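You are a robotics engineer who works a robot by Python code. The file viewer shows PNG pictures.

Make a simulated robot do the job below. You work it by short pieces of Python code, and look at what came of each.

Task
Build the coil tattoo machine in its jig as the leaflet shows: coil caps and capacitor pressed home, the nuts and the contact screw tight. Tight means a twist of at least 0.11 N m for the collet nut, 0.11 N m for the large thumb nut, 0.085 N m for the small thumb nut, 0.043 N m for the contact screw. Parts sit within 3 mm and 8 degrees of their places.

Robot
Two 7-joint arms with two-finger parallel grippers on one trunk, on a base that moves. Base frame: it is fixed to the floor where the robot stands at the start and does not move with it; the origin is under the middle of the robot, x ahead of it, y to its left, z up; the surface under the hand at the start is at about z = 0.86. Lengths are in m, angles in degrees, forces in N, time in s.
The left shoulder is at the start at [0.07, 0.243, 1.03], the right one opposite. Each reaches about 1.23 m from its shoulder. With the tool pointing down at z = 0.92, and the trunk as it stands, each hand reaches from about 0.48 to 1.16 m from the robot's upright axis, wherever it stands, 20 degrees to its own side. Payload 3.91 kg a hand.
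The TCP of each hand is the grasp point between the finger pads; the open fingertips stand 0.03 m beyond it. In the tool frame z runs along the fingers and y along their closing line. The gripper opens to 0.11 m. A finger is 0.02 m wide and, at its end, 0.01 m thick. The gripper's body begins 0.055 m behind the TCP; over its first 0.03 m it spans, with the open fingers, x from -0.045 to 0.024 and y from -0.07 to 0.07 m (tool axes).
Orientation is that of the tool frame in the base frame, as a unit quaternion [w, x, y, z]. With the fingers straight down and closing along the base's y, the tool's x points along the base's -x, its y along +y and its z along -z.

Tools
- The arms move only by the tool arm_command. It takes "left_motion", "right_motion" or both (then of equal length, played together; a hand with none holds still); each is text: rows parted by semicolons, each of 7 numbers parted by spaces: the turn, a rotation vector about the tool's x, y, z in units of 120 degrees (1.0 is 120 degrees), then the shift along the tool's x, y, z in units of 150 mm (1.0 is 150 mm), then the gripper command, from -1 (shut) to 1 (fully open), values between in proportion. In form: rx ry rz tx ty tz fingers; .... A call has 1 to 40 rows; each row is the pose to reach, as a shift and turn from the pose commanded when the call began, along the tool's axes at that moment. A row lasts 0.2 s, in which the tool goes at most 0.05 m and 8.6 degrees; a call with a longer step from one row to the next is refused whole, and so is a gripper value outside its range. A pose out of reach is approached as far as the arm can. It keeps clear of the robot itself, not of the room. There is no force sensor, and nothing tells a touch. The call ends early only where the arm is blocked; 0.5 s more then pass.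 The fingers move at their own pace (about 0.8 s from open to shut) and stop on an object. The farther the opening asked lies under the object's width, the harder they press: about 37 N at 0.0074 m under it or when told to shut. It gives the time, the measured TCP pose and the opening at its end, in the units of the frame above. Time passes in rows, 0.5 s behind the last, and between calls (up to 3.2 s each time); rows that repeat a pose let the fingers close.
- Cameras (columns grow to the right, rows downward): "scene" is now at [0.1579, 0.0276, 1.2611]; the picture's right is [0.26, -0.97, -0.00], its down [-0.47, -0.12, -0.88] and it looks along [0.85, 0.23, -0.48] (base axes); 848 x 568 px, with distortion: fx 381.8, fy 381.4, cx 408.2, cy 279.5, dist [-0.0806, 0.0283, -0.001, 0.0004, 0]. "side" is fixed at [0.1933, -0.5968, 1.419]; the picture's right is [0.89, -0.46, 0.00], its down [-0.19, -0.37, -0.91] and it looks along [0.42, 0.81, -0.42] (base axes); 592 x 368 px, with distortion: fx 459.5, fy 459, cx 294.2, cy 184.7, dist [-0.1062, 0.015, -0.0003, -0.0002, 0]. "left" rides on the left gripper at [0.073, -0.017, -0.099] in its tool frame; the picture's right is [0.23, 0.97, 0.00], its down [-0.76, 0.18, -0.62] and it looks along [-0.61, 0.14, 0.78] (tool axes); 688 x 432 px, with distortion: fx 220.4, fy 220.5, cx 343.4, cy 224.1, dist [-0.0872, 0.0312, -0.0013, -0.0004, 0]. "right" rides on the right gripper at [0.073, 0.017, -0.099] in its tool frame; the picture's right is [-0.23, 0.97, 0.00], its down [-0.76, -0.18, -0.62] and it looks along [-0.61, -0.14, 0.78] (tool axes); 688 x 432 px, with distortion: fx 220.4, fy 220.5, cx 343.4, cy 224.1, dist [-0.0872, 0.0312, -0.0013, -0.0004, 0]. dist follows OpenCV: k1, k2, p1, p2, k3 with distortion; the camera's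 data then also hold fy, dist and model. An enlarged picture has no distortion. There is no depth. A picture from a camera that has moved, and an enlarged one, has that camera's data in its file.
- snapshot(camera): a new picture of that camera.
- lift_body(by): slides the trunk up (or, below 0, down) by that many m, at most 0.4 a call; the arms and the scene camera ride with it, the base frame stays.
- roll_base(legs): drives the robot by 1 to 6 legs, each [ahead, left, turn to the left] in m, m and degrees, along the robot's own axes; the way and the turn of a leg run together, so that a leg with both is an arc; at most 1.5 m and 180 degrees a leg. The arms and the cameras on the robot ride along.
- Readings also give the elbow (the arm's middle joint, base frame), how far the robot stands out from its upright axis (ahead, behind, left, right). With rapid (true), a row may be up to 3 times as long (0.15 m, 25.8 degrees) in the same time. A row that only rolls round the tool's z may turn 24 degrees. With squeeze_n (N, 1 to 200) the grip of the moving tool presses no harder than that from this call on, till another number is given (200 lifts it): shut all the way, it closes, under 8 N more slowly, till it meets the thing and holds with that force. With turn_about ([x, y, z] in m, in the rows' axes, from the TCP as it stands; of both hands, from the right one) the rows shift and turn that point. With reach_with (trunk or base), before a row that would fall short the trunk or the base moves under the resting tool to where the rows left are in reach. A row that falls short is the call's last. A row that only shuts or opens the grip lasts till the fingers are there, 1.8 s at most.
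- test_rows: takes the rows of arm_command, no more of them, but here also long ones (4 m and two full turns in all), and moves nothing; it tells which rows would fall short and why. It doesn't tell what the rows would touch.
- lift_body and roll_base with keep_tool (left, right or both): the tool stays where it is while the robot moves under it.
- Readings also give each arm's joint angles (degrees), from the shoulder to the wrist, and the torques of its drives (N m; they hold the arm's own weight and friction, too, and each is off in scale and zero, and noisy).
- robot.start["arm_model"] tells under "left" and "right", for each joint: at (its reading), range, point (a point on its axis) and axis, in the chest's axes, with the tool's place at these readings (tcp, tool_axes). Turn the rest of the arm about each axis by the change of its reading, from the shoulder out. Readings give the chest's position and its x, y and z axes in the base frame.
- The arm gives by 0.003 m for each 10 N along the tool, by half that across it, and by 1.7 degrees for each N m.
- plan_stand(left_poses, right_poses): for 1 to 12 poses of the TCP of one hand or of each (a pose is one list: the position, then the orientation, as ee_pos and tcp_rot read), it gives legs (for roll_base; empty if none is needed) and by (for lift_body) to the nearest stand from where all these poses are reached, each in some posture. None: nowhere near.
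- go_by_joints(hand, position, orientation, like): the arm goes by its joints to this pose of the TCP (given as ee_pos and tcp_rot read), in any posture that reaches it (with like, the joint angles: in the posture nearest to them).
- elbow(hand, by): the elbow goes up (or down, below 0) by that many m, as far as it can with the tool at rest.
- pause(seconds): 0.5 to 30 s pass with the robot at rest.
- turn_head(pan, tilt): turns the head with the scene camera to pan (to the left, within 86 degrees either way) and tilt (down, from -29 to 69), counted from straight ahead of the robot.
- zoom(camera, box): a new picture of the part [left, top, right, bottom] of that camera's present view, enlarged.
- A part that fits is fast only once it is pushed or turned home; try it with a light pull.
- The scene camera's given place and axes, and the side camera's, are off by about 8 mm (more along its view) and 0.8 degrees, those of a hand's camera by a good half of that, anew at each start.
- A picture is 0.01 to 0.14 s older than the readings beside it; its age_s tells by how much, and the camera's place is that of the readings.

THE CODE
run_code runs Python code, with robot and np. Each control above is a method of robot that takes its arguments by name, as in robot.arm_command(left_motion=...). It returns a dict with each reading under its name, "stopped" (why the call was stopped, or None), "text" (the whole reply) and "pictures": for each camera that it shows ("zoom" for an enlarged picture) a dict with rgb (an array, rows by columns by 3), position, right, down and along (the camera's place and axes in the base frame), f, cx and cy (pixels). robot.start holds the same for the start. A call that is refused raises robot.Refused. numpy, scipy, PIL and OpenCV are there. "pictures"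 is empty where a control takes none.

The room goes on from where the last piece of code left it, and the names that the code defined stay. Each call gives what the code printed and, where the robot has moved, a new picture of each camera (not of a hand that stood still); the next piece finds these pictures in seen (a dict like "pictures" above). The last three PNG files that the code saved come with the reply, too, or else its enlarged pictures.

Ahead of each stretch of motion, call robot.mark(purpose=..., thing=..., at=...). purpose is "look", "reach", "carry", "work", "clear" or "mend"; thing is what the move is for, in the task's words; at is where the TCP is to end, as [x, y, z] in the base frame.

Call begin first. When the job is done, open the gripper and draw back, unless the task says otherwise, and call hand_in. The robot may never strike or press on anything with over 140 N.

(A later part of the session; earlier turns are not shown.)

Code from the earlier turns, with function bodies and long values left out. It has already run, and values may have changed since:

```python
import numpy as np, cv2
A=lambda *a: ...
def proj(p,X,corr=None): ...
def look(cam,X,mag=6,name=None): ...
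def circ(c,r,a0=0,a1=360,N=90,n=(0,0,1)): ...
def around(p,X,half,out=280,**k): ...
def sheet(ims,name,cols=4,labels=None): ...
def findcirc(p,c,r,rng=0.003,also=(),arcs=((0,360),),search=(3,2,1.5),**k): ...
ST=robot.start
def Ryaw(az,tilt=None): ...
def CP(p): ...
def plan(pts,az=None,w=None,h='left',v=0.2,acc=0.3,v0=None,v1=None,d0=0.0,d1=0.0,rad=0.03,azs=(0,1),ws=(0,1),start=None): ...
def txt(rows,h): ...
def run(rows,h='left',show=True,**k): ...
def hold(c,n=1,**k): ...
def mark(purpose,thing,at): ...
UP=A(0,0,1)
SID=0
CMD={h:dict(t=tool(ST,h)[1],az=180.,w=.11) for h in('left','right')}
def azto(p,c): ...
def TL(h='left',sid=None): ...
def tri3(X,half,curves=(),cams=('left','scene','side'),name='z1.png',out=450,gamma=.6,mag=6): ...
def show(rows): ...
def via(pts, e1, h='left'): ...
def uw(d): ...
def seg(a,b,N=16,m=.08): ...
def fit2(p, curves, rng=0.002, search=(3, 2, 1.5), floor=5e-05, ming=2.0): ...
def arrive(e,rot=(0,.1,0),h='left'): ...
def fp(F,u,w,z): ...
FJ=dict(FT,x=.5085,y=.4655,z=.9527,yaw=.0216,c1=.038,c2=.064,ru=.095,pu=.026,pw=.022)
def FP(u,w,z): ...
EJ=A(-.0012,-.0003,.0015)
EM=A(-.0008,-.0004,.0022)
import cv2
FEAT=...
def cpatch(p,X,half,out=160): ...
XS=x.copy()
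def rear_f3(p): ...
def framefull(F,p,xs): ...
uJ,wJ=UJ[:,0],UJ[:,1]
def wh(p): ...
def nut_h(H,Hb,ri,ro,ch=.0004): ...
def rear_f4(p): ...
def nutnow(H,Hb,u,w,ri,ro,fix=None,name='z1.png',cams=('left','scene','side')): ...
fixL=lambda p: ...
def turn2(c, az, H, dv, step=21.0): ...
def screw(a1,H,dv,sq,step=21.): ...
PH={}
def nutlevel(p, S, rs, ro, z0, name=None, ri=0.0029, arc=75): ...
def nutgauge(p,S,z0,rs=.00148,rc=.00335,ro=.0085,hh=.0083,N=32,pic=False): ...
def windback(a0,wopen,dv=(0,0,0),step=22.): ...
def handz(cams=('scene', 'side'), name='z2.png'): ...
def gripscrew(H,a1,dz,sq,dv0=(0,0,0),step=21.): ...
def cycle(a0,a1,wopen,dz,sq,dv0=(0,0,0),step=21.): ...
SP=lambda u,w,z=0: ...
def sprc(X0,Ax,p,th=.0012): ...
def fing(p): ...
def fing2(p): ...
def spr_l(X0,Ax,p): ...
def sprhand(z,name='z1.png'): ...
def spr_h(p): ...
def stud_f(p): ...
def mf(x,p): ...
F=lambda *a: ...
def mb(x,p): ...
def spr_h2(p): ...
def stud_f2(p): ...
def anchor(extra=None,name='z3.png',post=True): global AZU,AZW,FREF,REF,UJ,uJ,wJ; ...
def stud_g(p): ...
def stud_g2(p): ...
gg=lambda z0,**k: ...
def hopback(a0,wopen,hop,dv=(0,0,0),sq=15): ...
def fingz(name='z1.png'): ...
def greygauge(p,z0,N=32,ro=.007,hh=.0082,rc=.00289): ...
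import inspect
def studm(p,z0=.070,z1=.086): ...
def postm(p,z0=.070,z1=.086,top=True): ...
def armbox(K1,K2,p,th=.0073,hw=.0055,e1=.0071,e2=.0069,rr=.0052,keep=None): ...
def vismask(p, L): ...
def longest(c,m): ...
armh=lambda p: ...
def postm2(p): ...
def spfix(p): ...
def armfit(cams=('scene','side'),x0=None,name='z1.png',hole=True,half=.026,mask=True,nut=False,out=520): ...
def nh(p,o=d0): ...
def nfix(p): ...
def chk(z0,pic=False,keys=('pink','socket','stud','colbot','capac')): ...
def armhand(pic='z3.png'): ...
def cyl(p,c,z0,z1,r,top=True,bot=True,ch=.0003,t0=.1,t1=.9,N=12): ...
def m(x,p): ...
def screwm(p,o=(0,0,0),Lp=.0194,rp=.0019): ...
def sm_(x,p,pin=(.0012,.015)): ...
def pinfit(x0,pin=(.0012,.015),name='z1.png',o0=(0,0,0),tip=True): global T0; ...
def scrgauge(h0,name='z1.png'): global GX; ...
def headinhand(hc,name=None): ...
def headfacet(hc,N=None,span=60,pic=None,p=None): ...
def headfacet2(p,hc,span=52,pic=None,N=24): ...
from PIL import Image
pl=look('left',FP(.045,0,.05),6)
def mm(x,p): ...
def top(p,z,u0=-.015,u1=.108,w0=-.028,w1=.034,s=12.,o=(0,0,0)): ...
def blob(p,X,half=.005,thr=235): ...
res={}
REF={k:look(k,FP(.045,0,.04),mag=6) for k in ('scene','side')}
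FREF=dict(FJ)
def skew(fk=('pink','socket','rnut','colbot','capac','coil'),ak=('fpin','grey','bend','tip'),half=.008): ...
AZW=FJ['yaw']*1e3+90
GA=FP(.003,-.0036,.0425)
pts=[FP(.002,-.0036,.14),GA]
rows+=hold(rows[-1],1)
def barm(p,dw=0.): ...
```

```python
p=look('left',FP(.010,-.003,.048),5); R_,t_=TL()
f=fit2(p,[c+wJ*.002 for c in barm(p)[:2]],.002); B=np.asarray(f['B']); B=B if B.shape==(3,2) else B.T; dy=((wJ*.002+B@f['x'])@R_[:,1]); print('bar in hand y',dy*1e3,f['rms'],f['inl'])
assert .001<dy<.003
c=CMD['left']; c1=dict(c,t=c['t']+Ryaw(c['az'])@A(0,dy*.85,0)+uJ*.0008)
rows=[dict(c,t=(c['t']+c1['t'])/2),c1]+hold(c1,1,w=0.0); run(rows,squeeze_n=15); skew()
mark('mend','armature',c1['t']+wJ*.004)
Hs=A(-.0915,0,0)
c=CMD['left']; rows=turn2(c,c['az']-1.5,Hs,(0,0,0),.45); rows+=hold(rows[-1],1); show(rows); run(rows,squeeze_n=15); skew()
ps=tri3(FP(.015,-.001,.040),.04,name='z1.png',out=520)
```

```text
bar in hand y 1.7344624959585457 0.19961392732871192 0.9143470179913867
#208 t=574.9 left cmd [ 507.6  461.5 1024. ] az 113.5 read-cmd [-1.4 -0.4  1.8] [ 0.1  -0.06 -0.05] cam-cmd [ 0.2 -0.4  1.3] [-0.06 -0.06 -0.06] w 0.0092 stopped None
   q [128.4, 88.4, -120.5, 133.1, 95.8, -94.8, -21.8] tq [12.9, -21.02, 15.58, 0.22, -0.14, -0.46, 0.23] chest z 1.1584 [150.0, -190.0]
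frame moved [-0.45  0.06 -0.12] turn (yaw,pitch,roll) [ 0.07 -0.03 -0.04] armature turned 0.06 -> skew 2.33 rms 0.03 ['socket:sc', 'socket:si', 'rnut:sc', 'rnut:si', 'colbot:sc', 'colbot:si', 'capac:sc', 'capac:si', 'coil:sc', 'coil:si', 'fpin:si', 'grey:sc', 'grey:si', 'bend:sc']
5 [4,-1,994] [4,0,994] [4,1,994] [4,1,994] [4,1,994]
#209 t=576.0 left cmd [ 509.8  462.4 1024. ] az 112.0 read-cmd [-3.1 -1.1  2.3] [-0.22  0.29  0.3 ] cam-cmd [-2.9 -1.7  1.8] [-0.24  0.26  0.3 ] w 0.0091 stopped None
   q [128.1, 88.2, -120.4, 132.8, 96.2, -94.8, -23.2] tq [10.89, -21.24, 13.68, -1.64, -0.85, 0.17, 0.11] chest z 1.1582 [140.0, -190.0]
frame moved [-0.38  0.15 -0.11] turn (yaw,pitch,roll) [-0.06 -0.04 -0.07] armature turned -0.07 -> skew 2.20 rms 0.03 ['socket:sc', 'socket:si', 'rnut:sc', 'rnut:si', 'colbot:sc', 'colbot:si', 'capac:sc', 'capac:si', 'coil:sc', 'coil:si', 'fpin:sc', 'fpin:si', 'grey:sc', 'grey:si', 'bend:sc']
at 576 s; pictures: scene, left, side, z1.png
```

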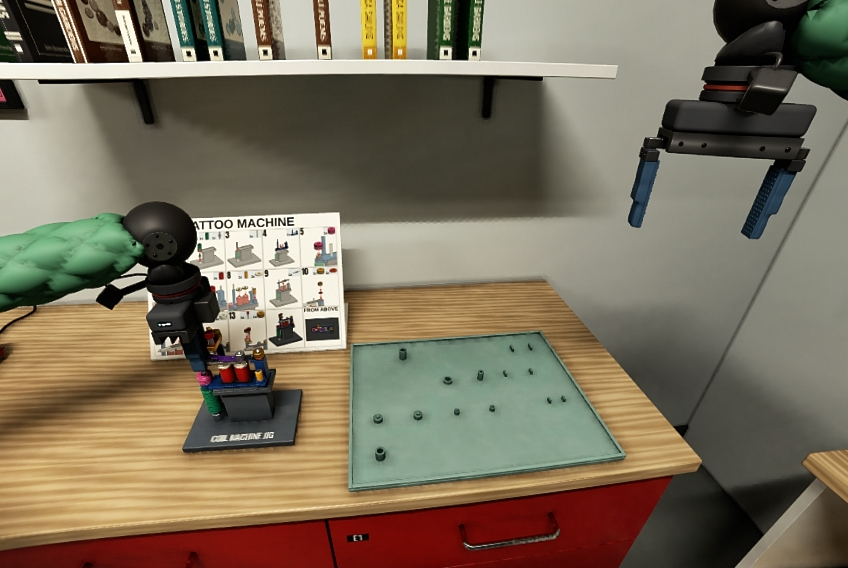

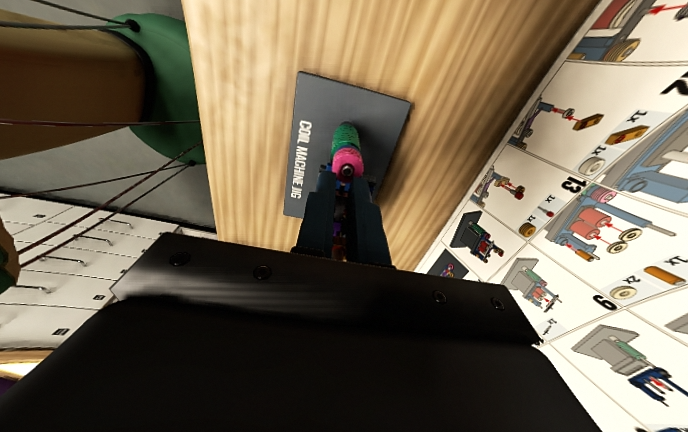

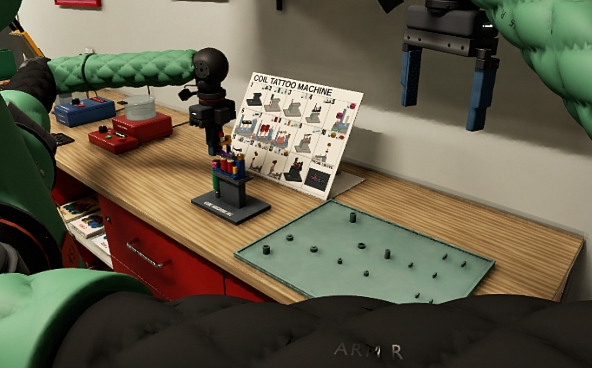

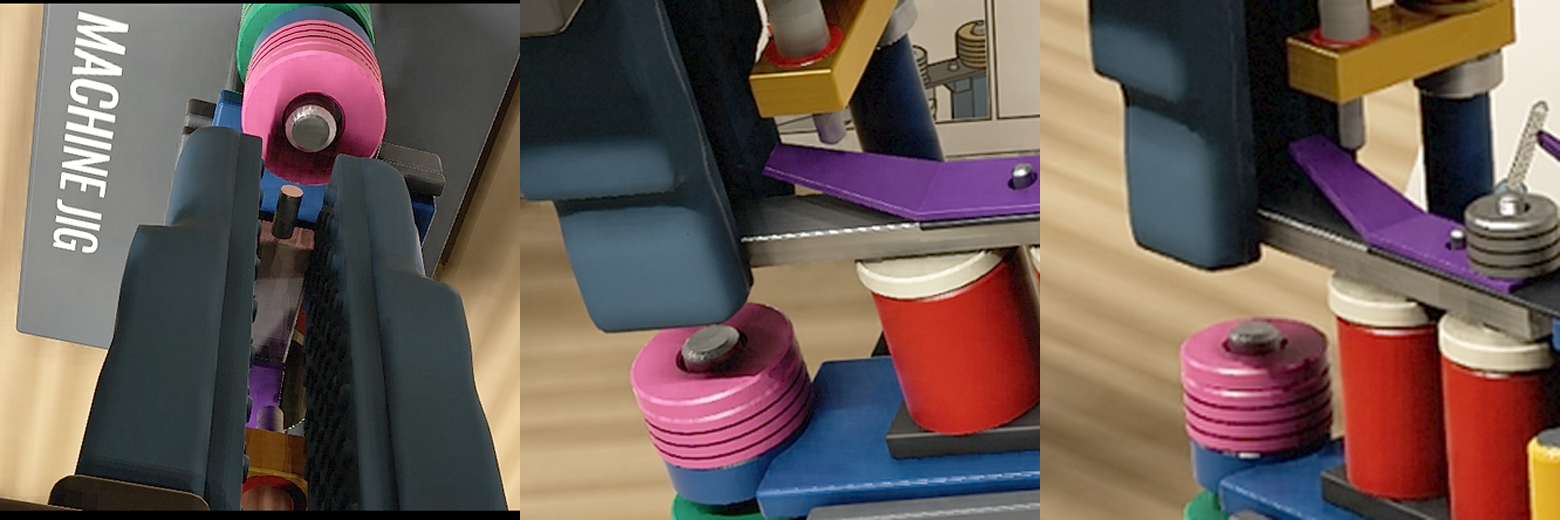

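```python
def hopto(tip,az,w,zup=.116,bias=EM):
    c=CMD['left']; rows=hold(c,1,w=w); a=c['t']-UP*.03+A(bias); zz=FJ['z']+zup
    pts=[A(a[0],a[1],zz),A(tip[0],tip[1],zz),A(tip)]
    L=sum(np.linalg.norm(q-p) for p,q in zip([a]+pts,pts)); f0=(zz-a[2])/L; f1=1-(zz-tip[2])/L
    rows+=plan(via(pts,bias),start=rows[-1],az=az,v=.13,v0=.06,d0=.01,v1=.05,d1=.02,rad=[.011,.011],azs=(f0,f1)); rows+=hold(rows[-1],1); show(rows)
    t=robot.test_rows(left_motion=txt(rows,'left'))['text']; assert 'every row' in t,t
    r=run(rows,squeeze_n=15); arrive(bias,(0,0,0)); return r
SR=FP(.095,0,.067)
mark('mend','large thumb nut',FP(.0947,0,.058+.03))
hopto(FP(.0947,0,.0582),80,.026)
x=skew(); PH[SID]=look('left',SR); im=nutgauge(PH[SID],SR+uJ*x[0]+wJ*x[1],.0036,pic=True); sheet([im],'z2.png',1)
ps=tri3(FP(.088,0,.058),.03,name='z1.png',out=520)
```

```text
15 [4,1,994] [4,1,999] [4,1,1013] [4,1,1035] [5,1,1059] [26,1,1067] [43,1,1067] [60,1,1067] [78,1,1067] [95,1,1055] [95,1,1035] [95,1,1024] [95,1,1015] [95,1,1010] [95,1,1010]
#210 t=579.7 left cmd [ 542.5  377.4 1039.7] az 80.0 read-cmd [-1.9 -1.5  3.6] [0.19 0.31 0.02] cam-cmd [-0.7 -2.1  4.5] [ 0.01  0.22 -0.02] w 0.0262 stopped None
   q [128.2, 75.5, -121.2, 132.6, 100.4, -88.5, -45.5] tq [18.79, -18.75, 15.53, -1.44, -0.01, 0.0, 0.16] chest z 1.1567 [120.0, -220.0]
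frame moved [-0.4   0.15 -0.16] turn (yaw,pitch,roll) [-0.08 -0.01 -0.04] armature turned -0.07 -> skew 2.20 rms 0.05 ['pink:sc', 'pink:si', 'socket:sc', 'socket:si', 'rnut:si', 'colbot:sc', 'colbot:si', 'capac:sc', 'capac:si', 'coil:sc', 'coil:si', 'grey:sc', 'bend:sc', 'bend:si', 'tip:si']
  #210 top below tip 3.62 (miss 0.02, r 1.47 3.35 e 0.08) hand az 80.0 facet world 7.8 in hand 6.6 amp 0.030 H [ 2.68  0.52 24.82]
at 580 s; pictures: scene, left, side, z2.png, z1.png
```

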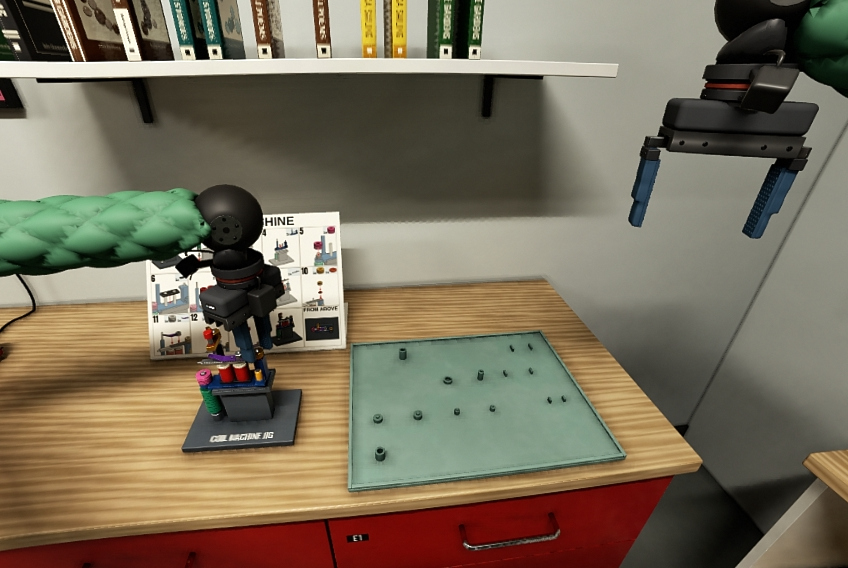

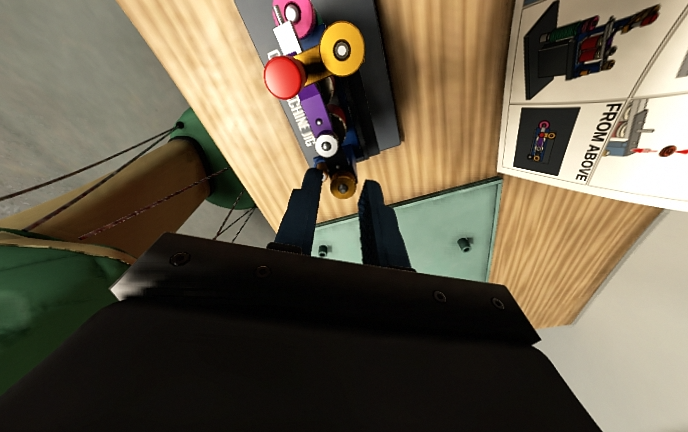

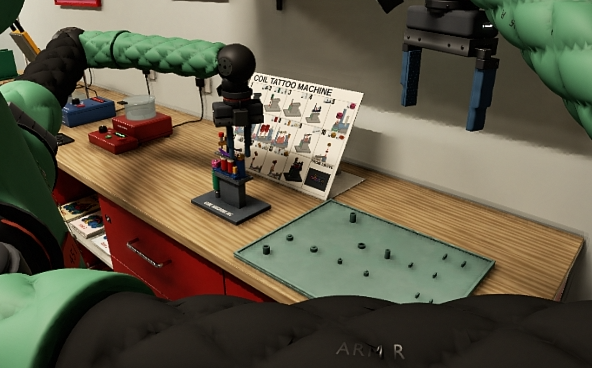

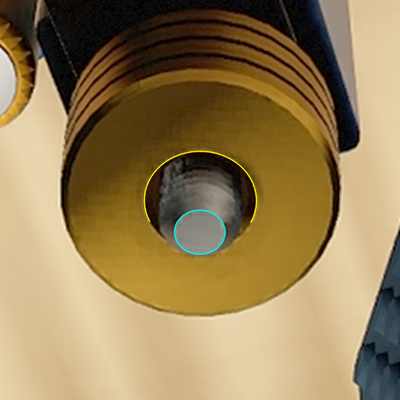

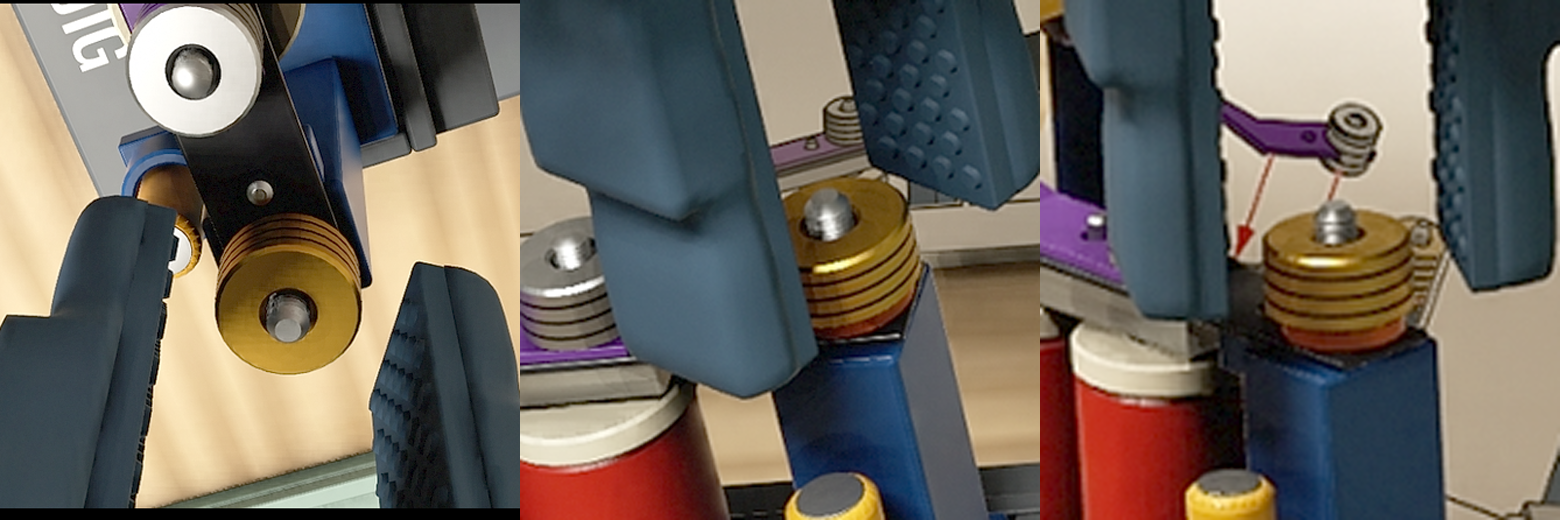

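```python
c=CMD['left']; t1=c['t']+Ryaw(c['az'])@A(.0015,.00045,0)-UP*.0008
rows=hold(dict(c,t=t1),1); rows+=hold(rows[-1],1,w=0.0); rows+=turn2(rows[-1],142,(0,0),UP*.0001,12.); rows+=hold(rows[-1],1); run(rows,squeeze_n=34)
cR=dict(CMD['left'])
x=skew(); PH[SID]=look('left',SR); im=nutgauge(PH[SID],SR+uJ*x[0]+wJ*x[1],.0035,pic=True); sheet([im],'z2.png',1)
ps=tri3(FP(.088,0,.058),.03,name='z1.png',out=520)
```

```text
#211 t=581.9 left cmd [ 543.2  378.8 1039. ] az 142.0 read-cmd [ 0.8 -1.1  3.9] [-0.15 -0.07  0.19] cam-cmd [-0.1 -0.8  3.2] [-0.3  -0.03  0.14] w 0.0149 stopped None
   q [128.1, 75.8, -121.4, 132.4, 100.0, -88.1, 16.1] tq [16.82, -17.65, 14.25, -2.23, -0.39, -0.52, 0.11] chest z 1.1575 [180.0, -150.0]
frame moved [-0.6  -0.28 -0.  ] turn (yaw,pitch,roll) [1.62 0.06 0.03] armature turned -0.20 -> skew 2.07 rms 0.14 ['pink:si', 'socket:sc', 'socket:si', 'colbot:sc', 'colbot:si', 'capac:sc', 'capac:si', 'coil:sc', 'coil:si', 'fpin:si', 'grey:sc', 'grey:si', 'bend:sc', 'bend:si', 'tip:si']
  #211 top below tip 5.50 (miss 0.52, r 1.49 3.35 e 0.38) hand az 142.0 facet world 8.3 in hand 1.3 amp 0.068 H [ 3.73 -1.6  26.  ]
at 582 s; pictures: scene, left, side, z2.png, z1.png
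```

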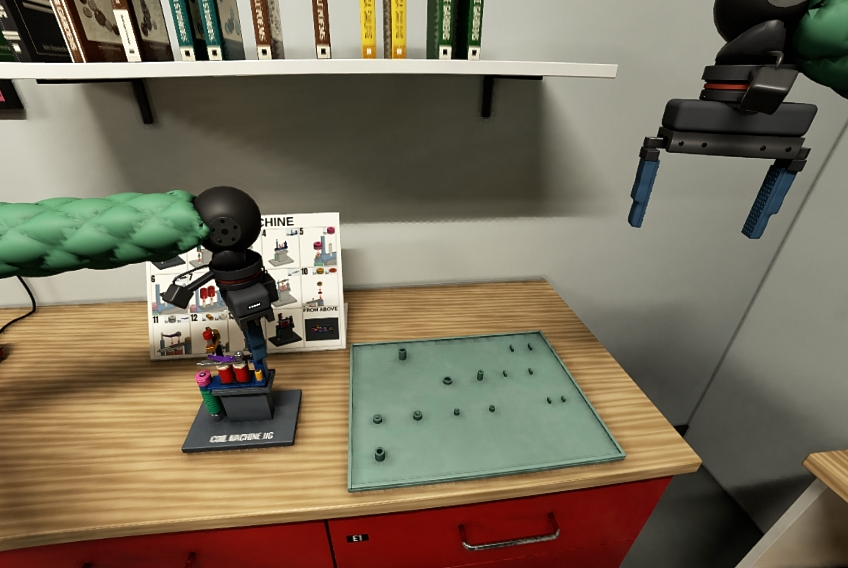

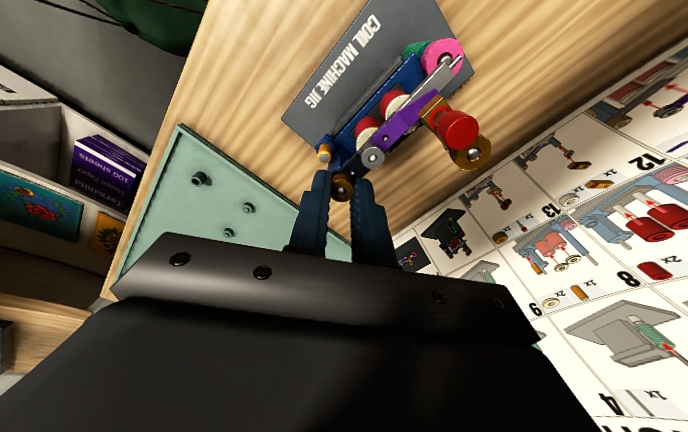

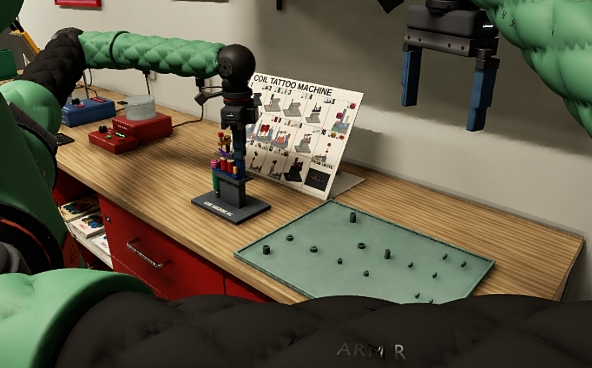

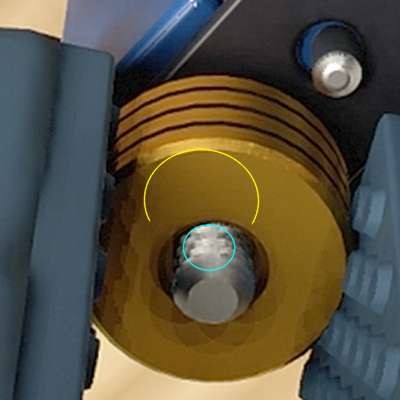

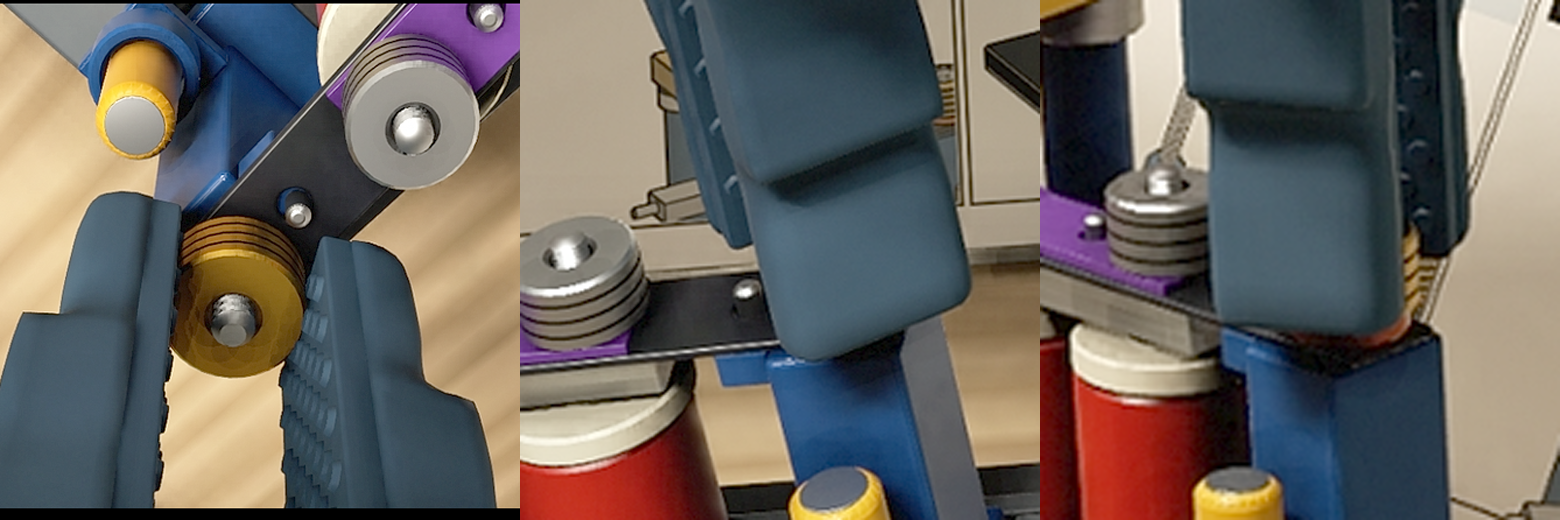

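```python
def now(x,X,arm=False):
    rr=X-fp(FREF,.05,0,0); return X+uJ*x[0]+wJ*x[1]+np.cross(UP*x[3],rr)+(np.cross(UP*x[6],X-fp(FREF,.095,0,0)) if arm else 0)
mark('mend','armature',GA+UP*.03)
G2=now(x,FP(.003,-.0036,.0425),True); print(uw(G2-FP(0,0,0)))
hopto(G2+wJ*.001,AZW+2.5,.026,bias=EM+A(-.0006,.0002,0))
x=skew()
def bar_in_hand(x):
    p=look('left',FP(.010,-.003,.048),5); R_,t_=TL(); L=[np.array([now(x,q,True) for q in c]) for c in barm(p)[:2]]
    f=fit2(p,L,.003); B=np.asarray(f['B']); B=B if B.shape==(3,2) else B.T; mid=(L[0].mean(0)+L[1].mean(0))/2+B@f['x']; H=(mid-t_)@R_; print('bar in hand',(H*1e3).round(2),round(f['rms'],2),round(f['inl'],2))
    sheet([around(p,mid,.018,500,gamma=.6,curves=list(f['cv']))],'z2.png',1); return H
Hb_=bar_in_hand(x)
ps=tri3(FP(.012,-.003,.05),.035,name='z1.png',out=520)
```

```text
[ 2.49 -4.88 42.5 ]
14 [94,2,1009] [94,2,1015] [94,2,1030] [94,2,1054] [76,1,1067] [55,0,1067] [35,-1,1067] [12,-2,1066] [4,-3,1044] [4,-3,1022] [4,-3,1010] [4,-3,1000] [4,-3,994] [4,-3,994]
#212 t=585.4 left cmd [ 506.1  461.8 1024. ] az 113.7 read-cmd [-0.9 -1.2  2.9] [0.25 0.38 0.  ] cam-cmd [-1.8 -1.5  1.4] [ 0.03  0.34 -0.01] w 0.0256 stopped None
   q [126.1, 88.3, -118.1, 133.1, 95.9, -95.2, -21.4] tq [12.15, -20.32, 15.37, 0.23, -0.06, -0.15, 0.19] chest z 1.1579 [150.0, -190.0]
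frame moved [-0.51 -0.61  0.09] turn (yaw,pitch,roll) [ 1.75  0.09 -0.1 ] armature turned -0.30 -> skew 1.97 rms 0.08 ['socket:sc', 'socket:si', 'rnut:sc', 'rnut:si', 'colbot:sc', 'colbot:si', 'capac:sc', 'capac:si', 'coil:sc', 'coil:si', 'fpin:si', 'grey:sc', 'grey:si', 'bend:sc']
bar in hand [-12.58  -0.51  20.29] 0.41 0.72
at 585 s; pictures: scene, left, side, z2.png, z1.png
```

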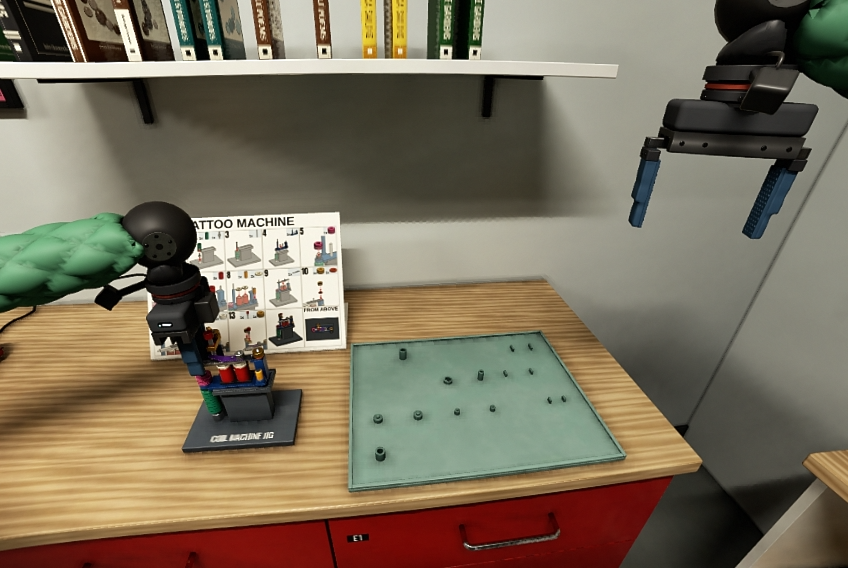

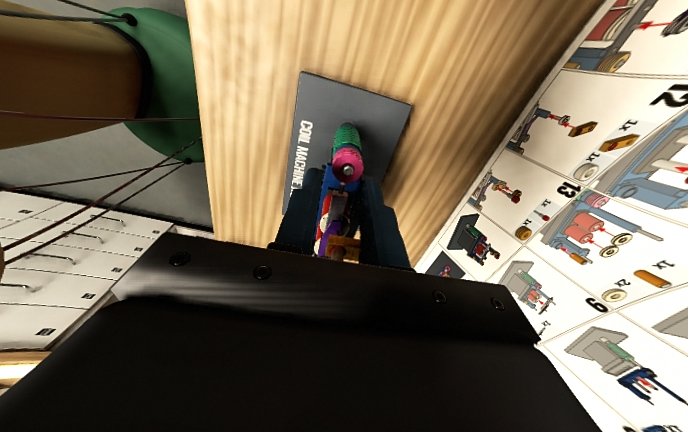

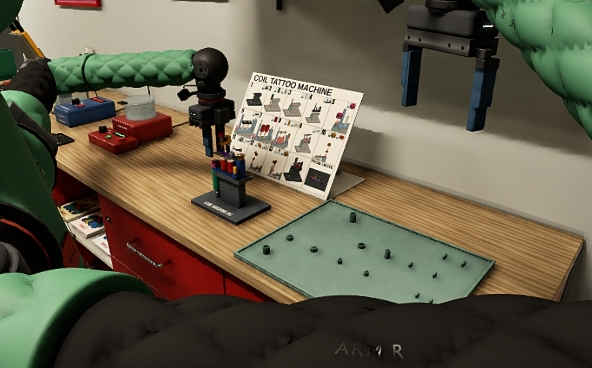

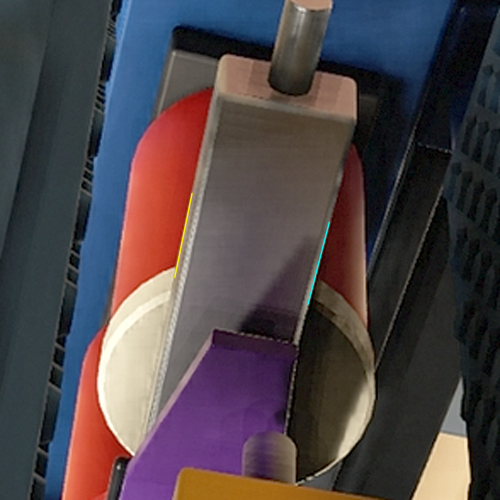

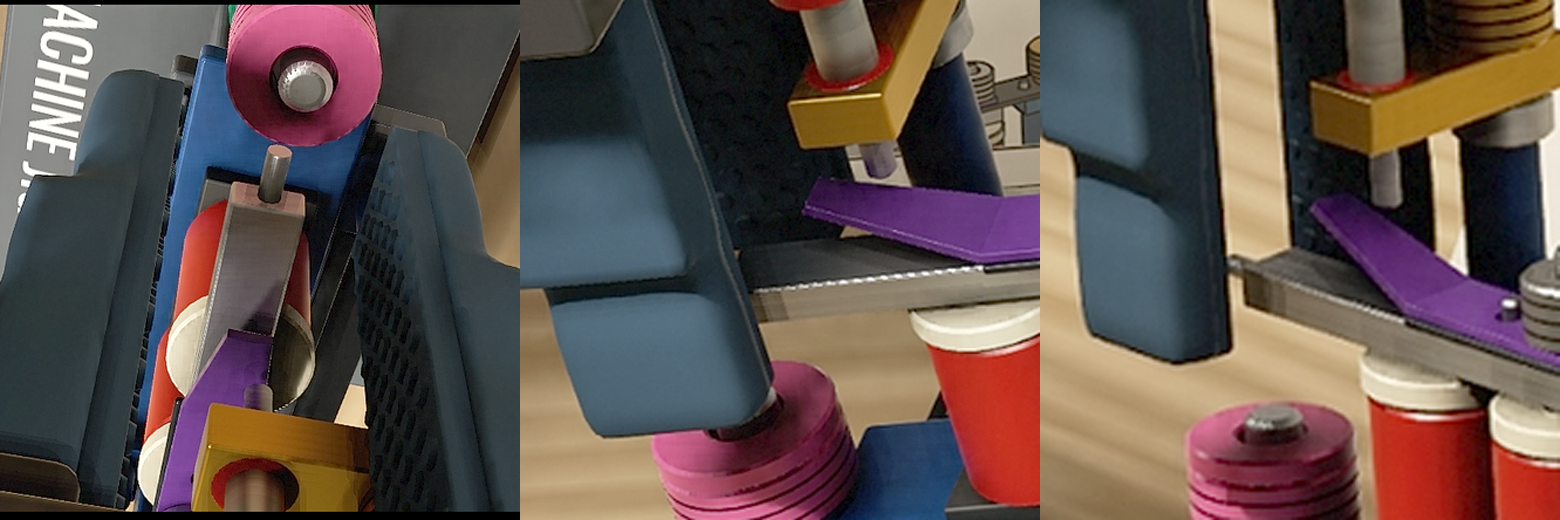

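```python
c=CMD['left']; rows=hold(c,1,w=0.0); rows+=turn2(rows[-1],c['az']-2.2,A(-.092,0,0),UP*.0003,.55); rows+=hold(rows[-1],1); show(rows); run(rows,squeeze_n=12)
x=skew()
ps=tri3(FP(.015,-.001,.040),.04,name='z1.png',out=520)
```

```text
7 [4,-3,994] [4,-2,994] [4,-1,994] [4,0,994] [4,0,994] [4,1,994] [4,1,994]
#213 t=588.2 left cmd [ 509.4  463.2 1024.3] az 111.5 read-cmd [-0.7 -1.6  3.2] [-0.03  0.16  0.04] cam-cmd [-1.3 -1.8  1.5] [-0.2   0.16 -0.09] w 0.0093 stopped None
   q [125.7, 88.2, -117.8, 132.7, 96.0, -95.0, -24.0] tq [13.16, -19.27, 15.67, -1.1, -0.58, -0.34, 0.2] chest z 1.1579 [140.0, -190.0]
frame moved [-1.09  0.01 -0.01] turn (yaw,pitch,roll) [-0.06 -0.07 -0.12] armature turned -0.89 -> skew 1.38 rms 0.04 ['socket:sc', 'socket:si', 'rnut:sc', 'rnut:si', 'colbot:sc', 'colbot:si', 'capac:sc', 'capac:si', 'coil:sc', 'coil:si', 'fpin:sc', 'fpin:si', 'grey:sc', 'grey:si']
at 588 s; pictures: scene, left, side, z1.png
```

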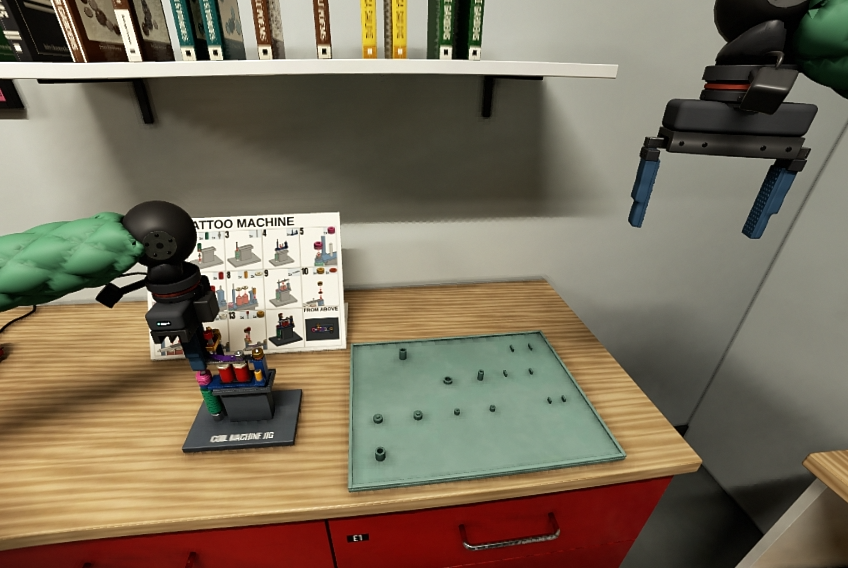

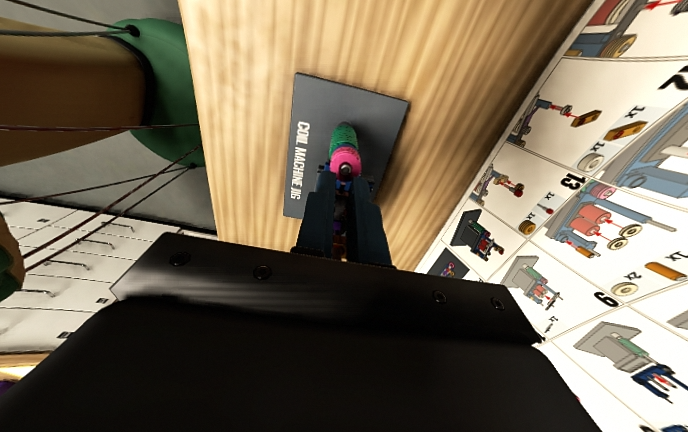

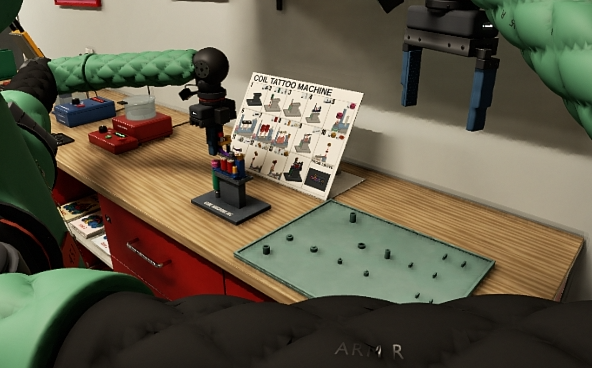

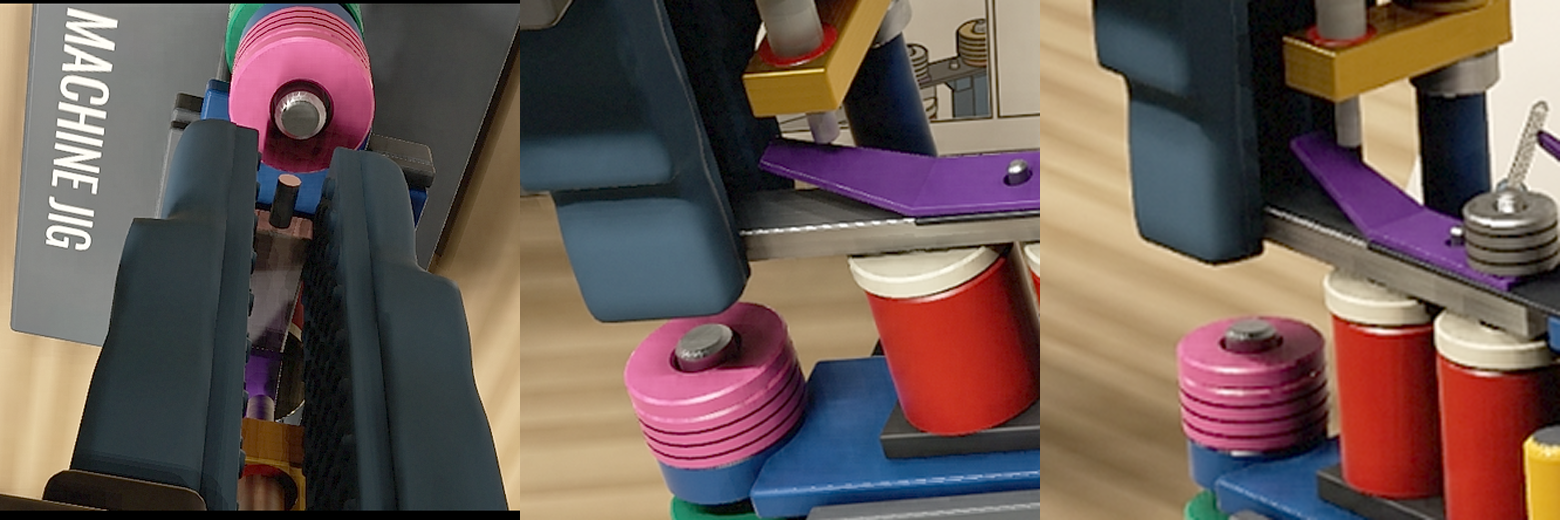

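```python
c=CMD['left']; rows=turn2(c,c['az']-1.35,A(-.092,0,0),uJ*.0008,.45); rows+=hold(rows[-1],1); show(rows); run(rows,squeeze_n=12)
x=skew()
ps=tri3(FP(.015,-.001,.040),.04,name='z1.png',out=520)
```

```text
5 [4,1,994] [4,2,994] [4,3,994] [4,3,994] [4,3,994]
#214 t=589.3 left cmd [ 511.7  463.2 1024.3] az 110.1 read-cmd [ 0.1 -0.6  2.5] [-0.15  0.38 -0.17] cam-cmd [-2.  -1.3  0.7] [-0.04  0.41 -0.26] w 0.0093 stopped None
   q [125.4, 87.8, -117.6, 132.3, 96.1, -95.0, -25.7] tq [13.01, -20.22, 15.77, -0.34, -0.31, 0.44, 0.15] chest z 1.1579 [140.0, -190.0]
frame moved [-0.95 -0.04  0.07] turn (yaw,pitch,roll) [-0.02 -0.04 -0.52] armature turned -3.05 -> skew -0.78 rms 0.03 ['socket:sc', 'socket:si', 'rnut:sc', 'rnut:si', 'colbot:sc', 'colbot:si', 'capac:sc', 'capac:si', 'coil:sc', 'coil:si', 'grey:sc', 'grey:si']
at 589 s; pictures: scene, left, side, z1.png
```

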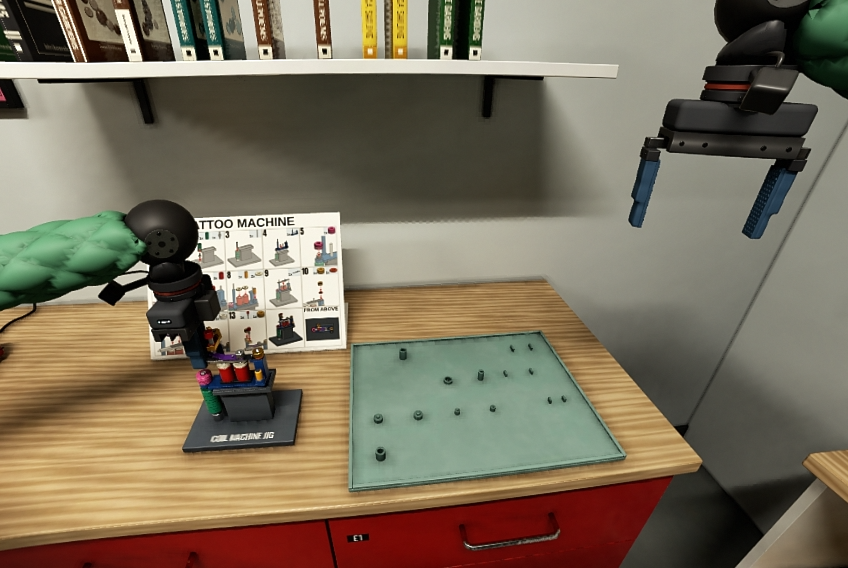

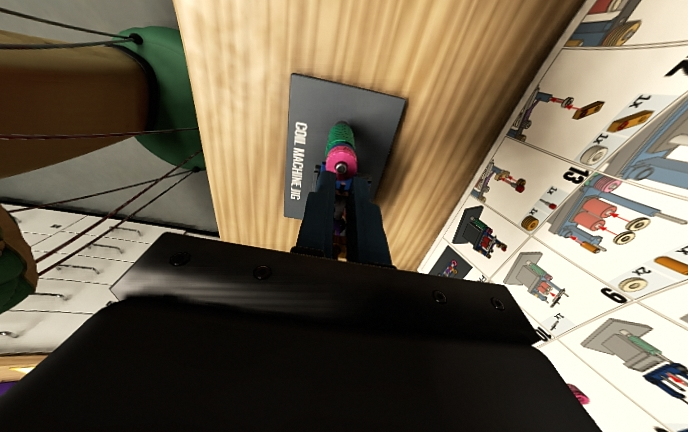

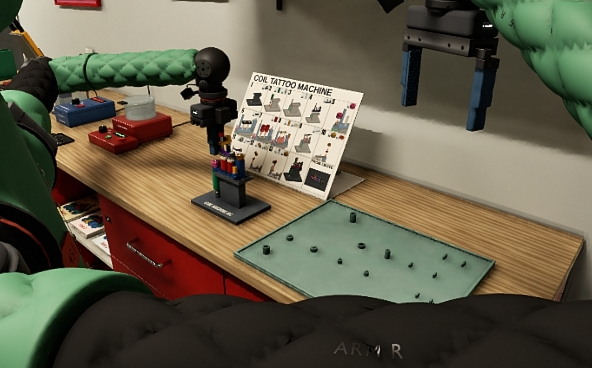

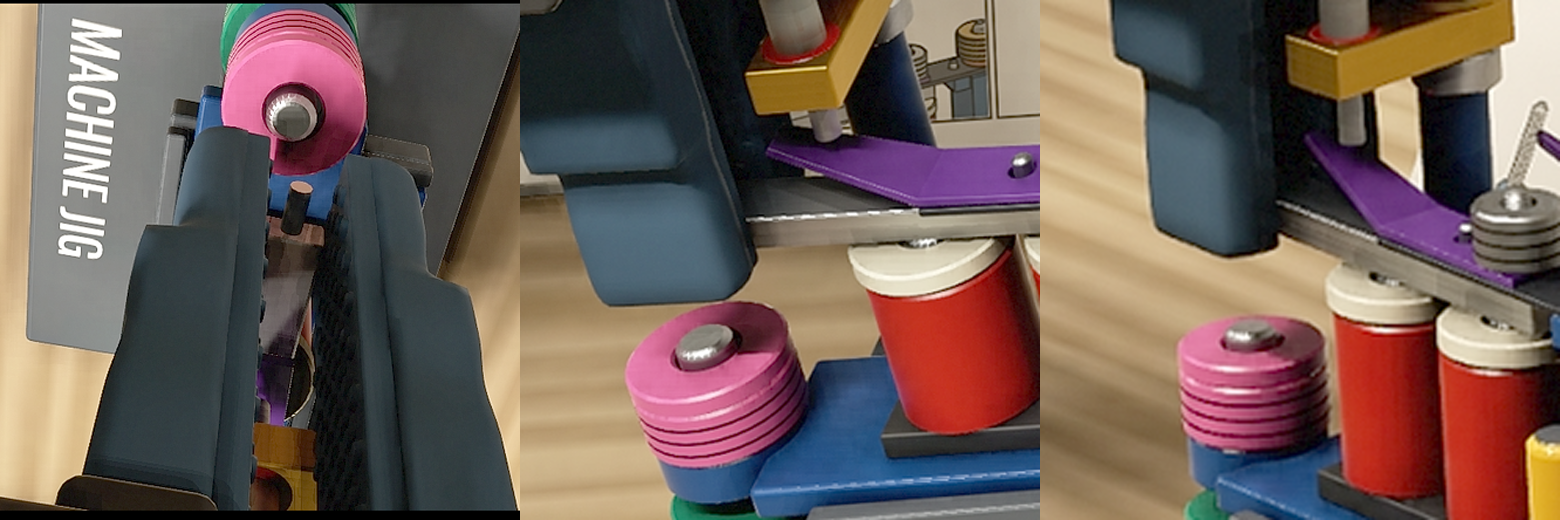

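```python
FEAT.update(edge1=(.039,-.009,.050),edge2=(.071,-.0065,.049),tip=(.019,-.004,.0595))
def skew2(x0,fk=('pink','socket','rnut','colbot','capac','coil'),ak=('fpin','grey','bend','tip','edge1','edge2'),half=.008):
    vs={k:look(k,FP(.045,0,.04),mag=6) for k in ('scene','side')}; x=np.r_[x0,np.zeros(9-len(x0))]
    for it in range(2):
        Am=[];b=[];used=[]
        for k in fk+ak:
            for c in vs:
                X0=fp(FREF,*FEAT[k]); hh=half if k in fk else .004; rr=X0-fp(FREF,.05,0,0); a_=k in ak
                G=np.c_[uJ,wJ,UP,np.cross(UP,rr),np.cross(wJ,rr),np.cross(uJ,rr),np.cross(UP,X0-fp(FREF,.095,0,0))*a_,wJ*a_,uJ*a_]
                a,J0=cpatch(REF[c],X0,hh); g,J=cpatch(vs[c],X0+G@x,hh); W=np.eye(2,3,dtype=np.float32)
                try: cc,W=cv2.findTransformECC(a,g,W,cv2.MOTION_TRANSLATION,(3,100,1e-5),None,5)
                except cv2.error: continue
                if cc<.82: continue
                sc=np.linalg.svd(J)[1].mean(); Am.append(J@G/sc); b.append(W[:,2]/sc+J@G@x/sc); used.append(k+':'+c[:2])
        Am=np.vstack(Am); b=np.concatenate(b); pr=A([.003,.001,.001,.02,.03,.03,.05,.0004,.0004]); w=np.ones(len(b))
        for _ in range(6):
            x=np.linalg.solve((Am.T*w)@Am/1e-8+np.diag(pr**-2),(Am.T*w)@b/1e-8); res=Am@x-b; w=1/(1+(res/1.5e-4)**2)
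    off=lambda u: (-.0396*(.095-u)-x[6]*(.095-u)+x[7])*1e3
    print('frame moved',(x[:3]*1e3).round(2),'turn',np.degrees(x[3:6]).round(2),'skew %.2f'%(2.27+np.degrees(x[6])),'armature w at u=0,50,95: %.2f %.2f %.2f'%(off(0),off(.05),off(.095)),'du %.2f'%(x[8]*1e3),'rms %.2f'%(res.std()*1e3),used[len(used)//2:]); return x
x9=skew2(x*A([1,1,1,1,1,1,.85]))
```

```text
frame moved [-1.02 -0.04  0.09] turn [ 0.04  0.01 -0.48] skew -0.32 armature w at u=0,50,95: 0.73 0.45 0.20 du 0.02 rms 0.05 ['coil:sc', 'coil:si', 'fpin:sc', 'fpin:si', 'grey:sc', 'grey:si', 'bend:sc', 'edge2:sc', 'edge2:si']
at 589 s; pictures: 2506_zoom.png, 2507_zoom.png
```

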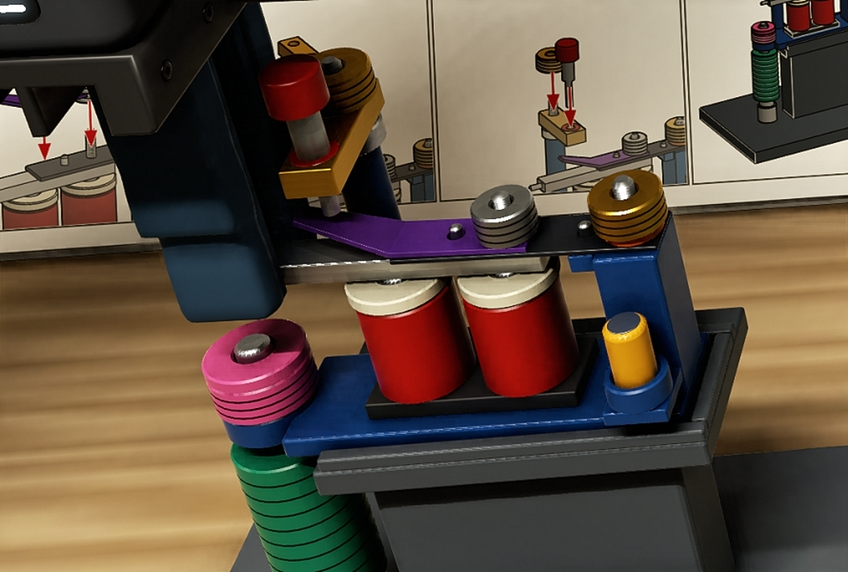

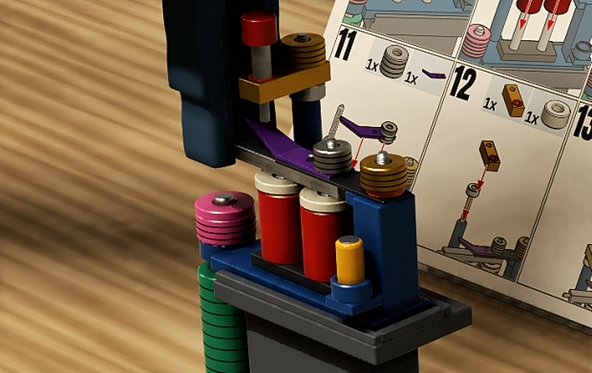

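```python
c=CMD['left']; rows=turn2(c,c['az']+.7,A(-.092,0,0),(0,0,0),.5); run(rows,squeeze_n=12)
mark('mend','large thumb nut',FP(.0942,0,.058+.03))
hopto(FP(.0940,0,.0578),154,.023,bias=A(-.0008,-.0014,.0032))
x9=skew2(x9); PH[SID]=look('left',SR)
def nutgauge2(p,S,z0,**k):
    # starts from the nut's outline, so that glare on the stud cannot mislead
    T=S-UP*z0; az=azto(p,T); f=fit2(p,[circ(T-UP*.0004,.0084,az+125,az+235,40),circ(T-UP*.0079,.0084,az-50,az+50,30)],.004); B=np.asarray(f['B']); B=B if B.shape==(3,2) else B.T
    X=T+B@f['x']; C=CP(p); X=C+(X-C)*(T[2]-C[2])/(X[2]-C[2]); g=dict(nutgauge.__globals__); fc=findcirc
    src=inspect.getsource(nutgauge).replace('findcirc(p,S,rs,.003)','findcirc(p,S,rs,.0005)'); exec(src,g); return g['nutgauge'](p,A(X[0],X[1],S[2]),z0,**k)
im=nutgauge2(PH[SID],SR+uJ*x9[0],.0035,pic=True); sheet([im],'z2.png',1)
ps=tri3(FP(.085,0,.058),.03,name='z1.png',out=520)
```

```text
#215 t=589.9 left cmd [ 510.7  462.8 1024.3] az 110.8 read-cmd [ 0.6 -0.5  2.3] [-0.03  0.16 -0.13] cam-cmd [ 0.7 -1.   2.6] [ 0.04 -0.   -0.22] w 0.0093 stopped None
   q [125.4, 88.0, -117.5, 132.5, 95.8, -94.9, -24.9] tq [11.01, -20.17, 14.48, 1.01, 0.21, -0.06, 0.07] chest z 1.1579 [140.0, -190.0]
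16 [4,2,994] [4,2,1000] [5,2,1014] [5,2,1037] [7,2,1062] [25,2,1067] [38,2,1067] [51,2,1067] [63,2,1067] [77,2,1066] [94,1,1056] [94,1,1035] [94,1,1023] [94,1,1014] [94,1,1008] [94,1,1008]
#216 t=593.7 left cmd [ 542.2  379.1 1038.3] az 154.0 read-cmd [-1.7 -1.2  1.7] [-0.22  0.05 -0.02] cam-cmd [-1.2 -0.9  2.2] [-0.27  0.01  0.02] w 0.0232 stopped None
   q [129.4, 75.9, -122.9, 132.7, 100.1, -87.7, 28.0] tq [18.44, -19.39, 15.14, -1.25, -0.11, -0.1, 0.14] chest z 1.1587 [200.0, -140.0]
frame moved [-0.93  0.02 -0.13] turn [ 0.28  0.03 -0.26] skew -0.36 armature w at u=0,50,95: 0.71 0.40 0.12 du -0.10 rms 0.07 ['fpin:sc', 'fpin:si', 'grey:sc', 'grey:si', 'bend:sc', 'bend:si', 'tip:si', 'edge1:si', 'edge2:sc', 'edge2:si']
  #216 top below tip 3.68 (miss 0.02, r 1.53 3.41 e 0.09) hand az 154.0 facet world 1.8 in hand 5.3 amp 0.029 H [-2.42  0.65 24.48]
at 594 s; pictures: scene, left, side, z2.png, z1.png
```

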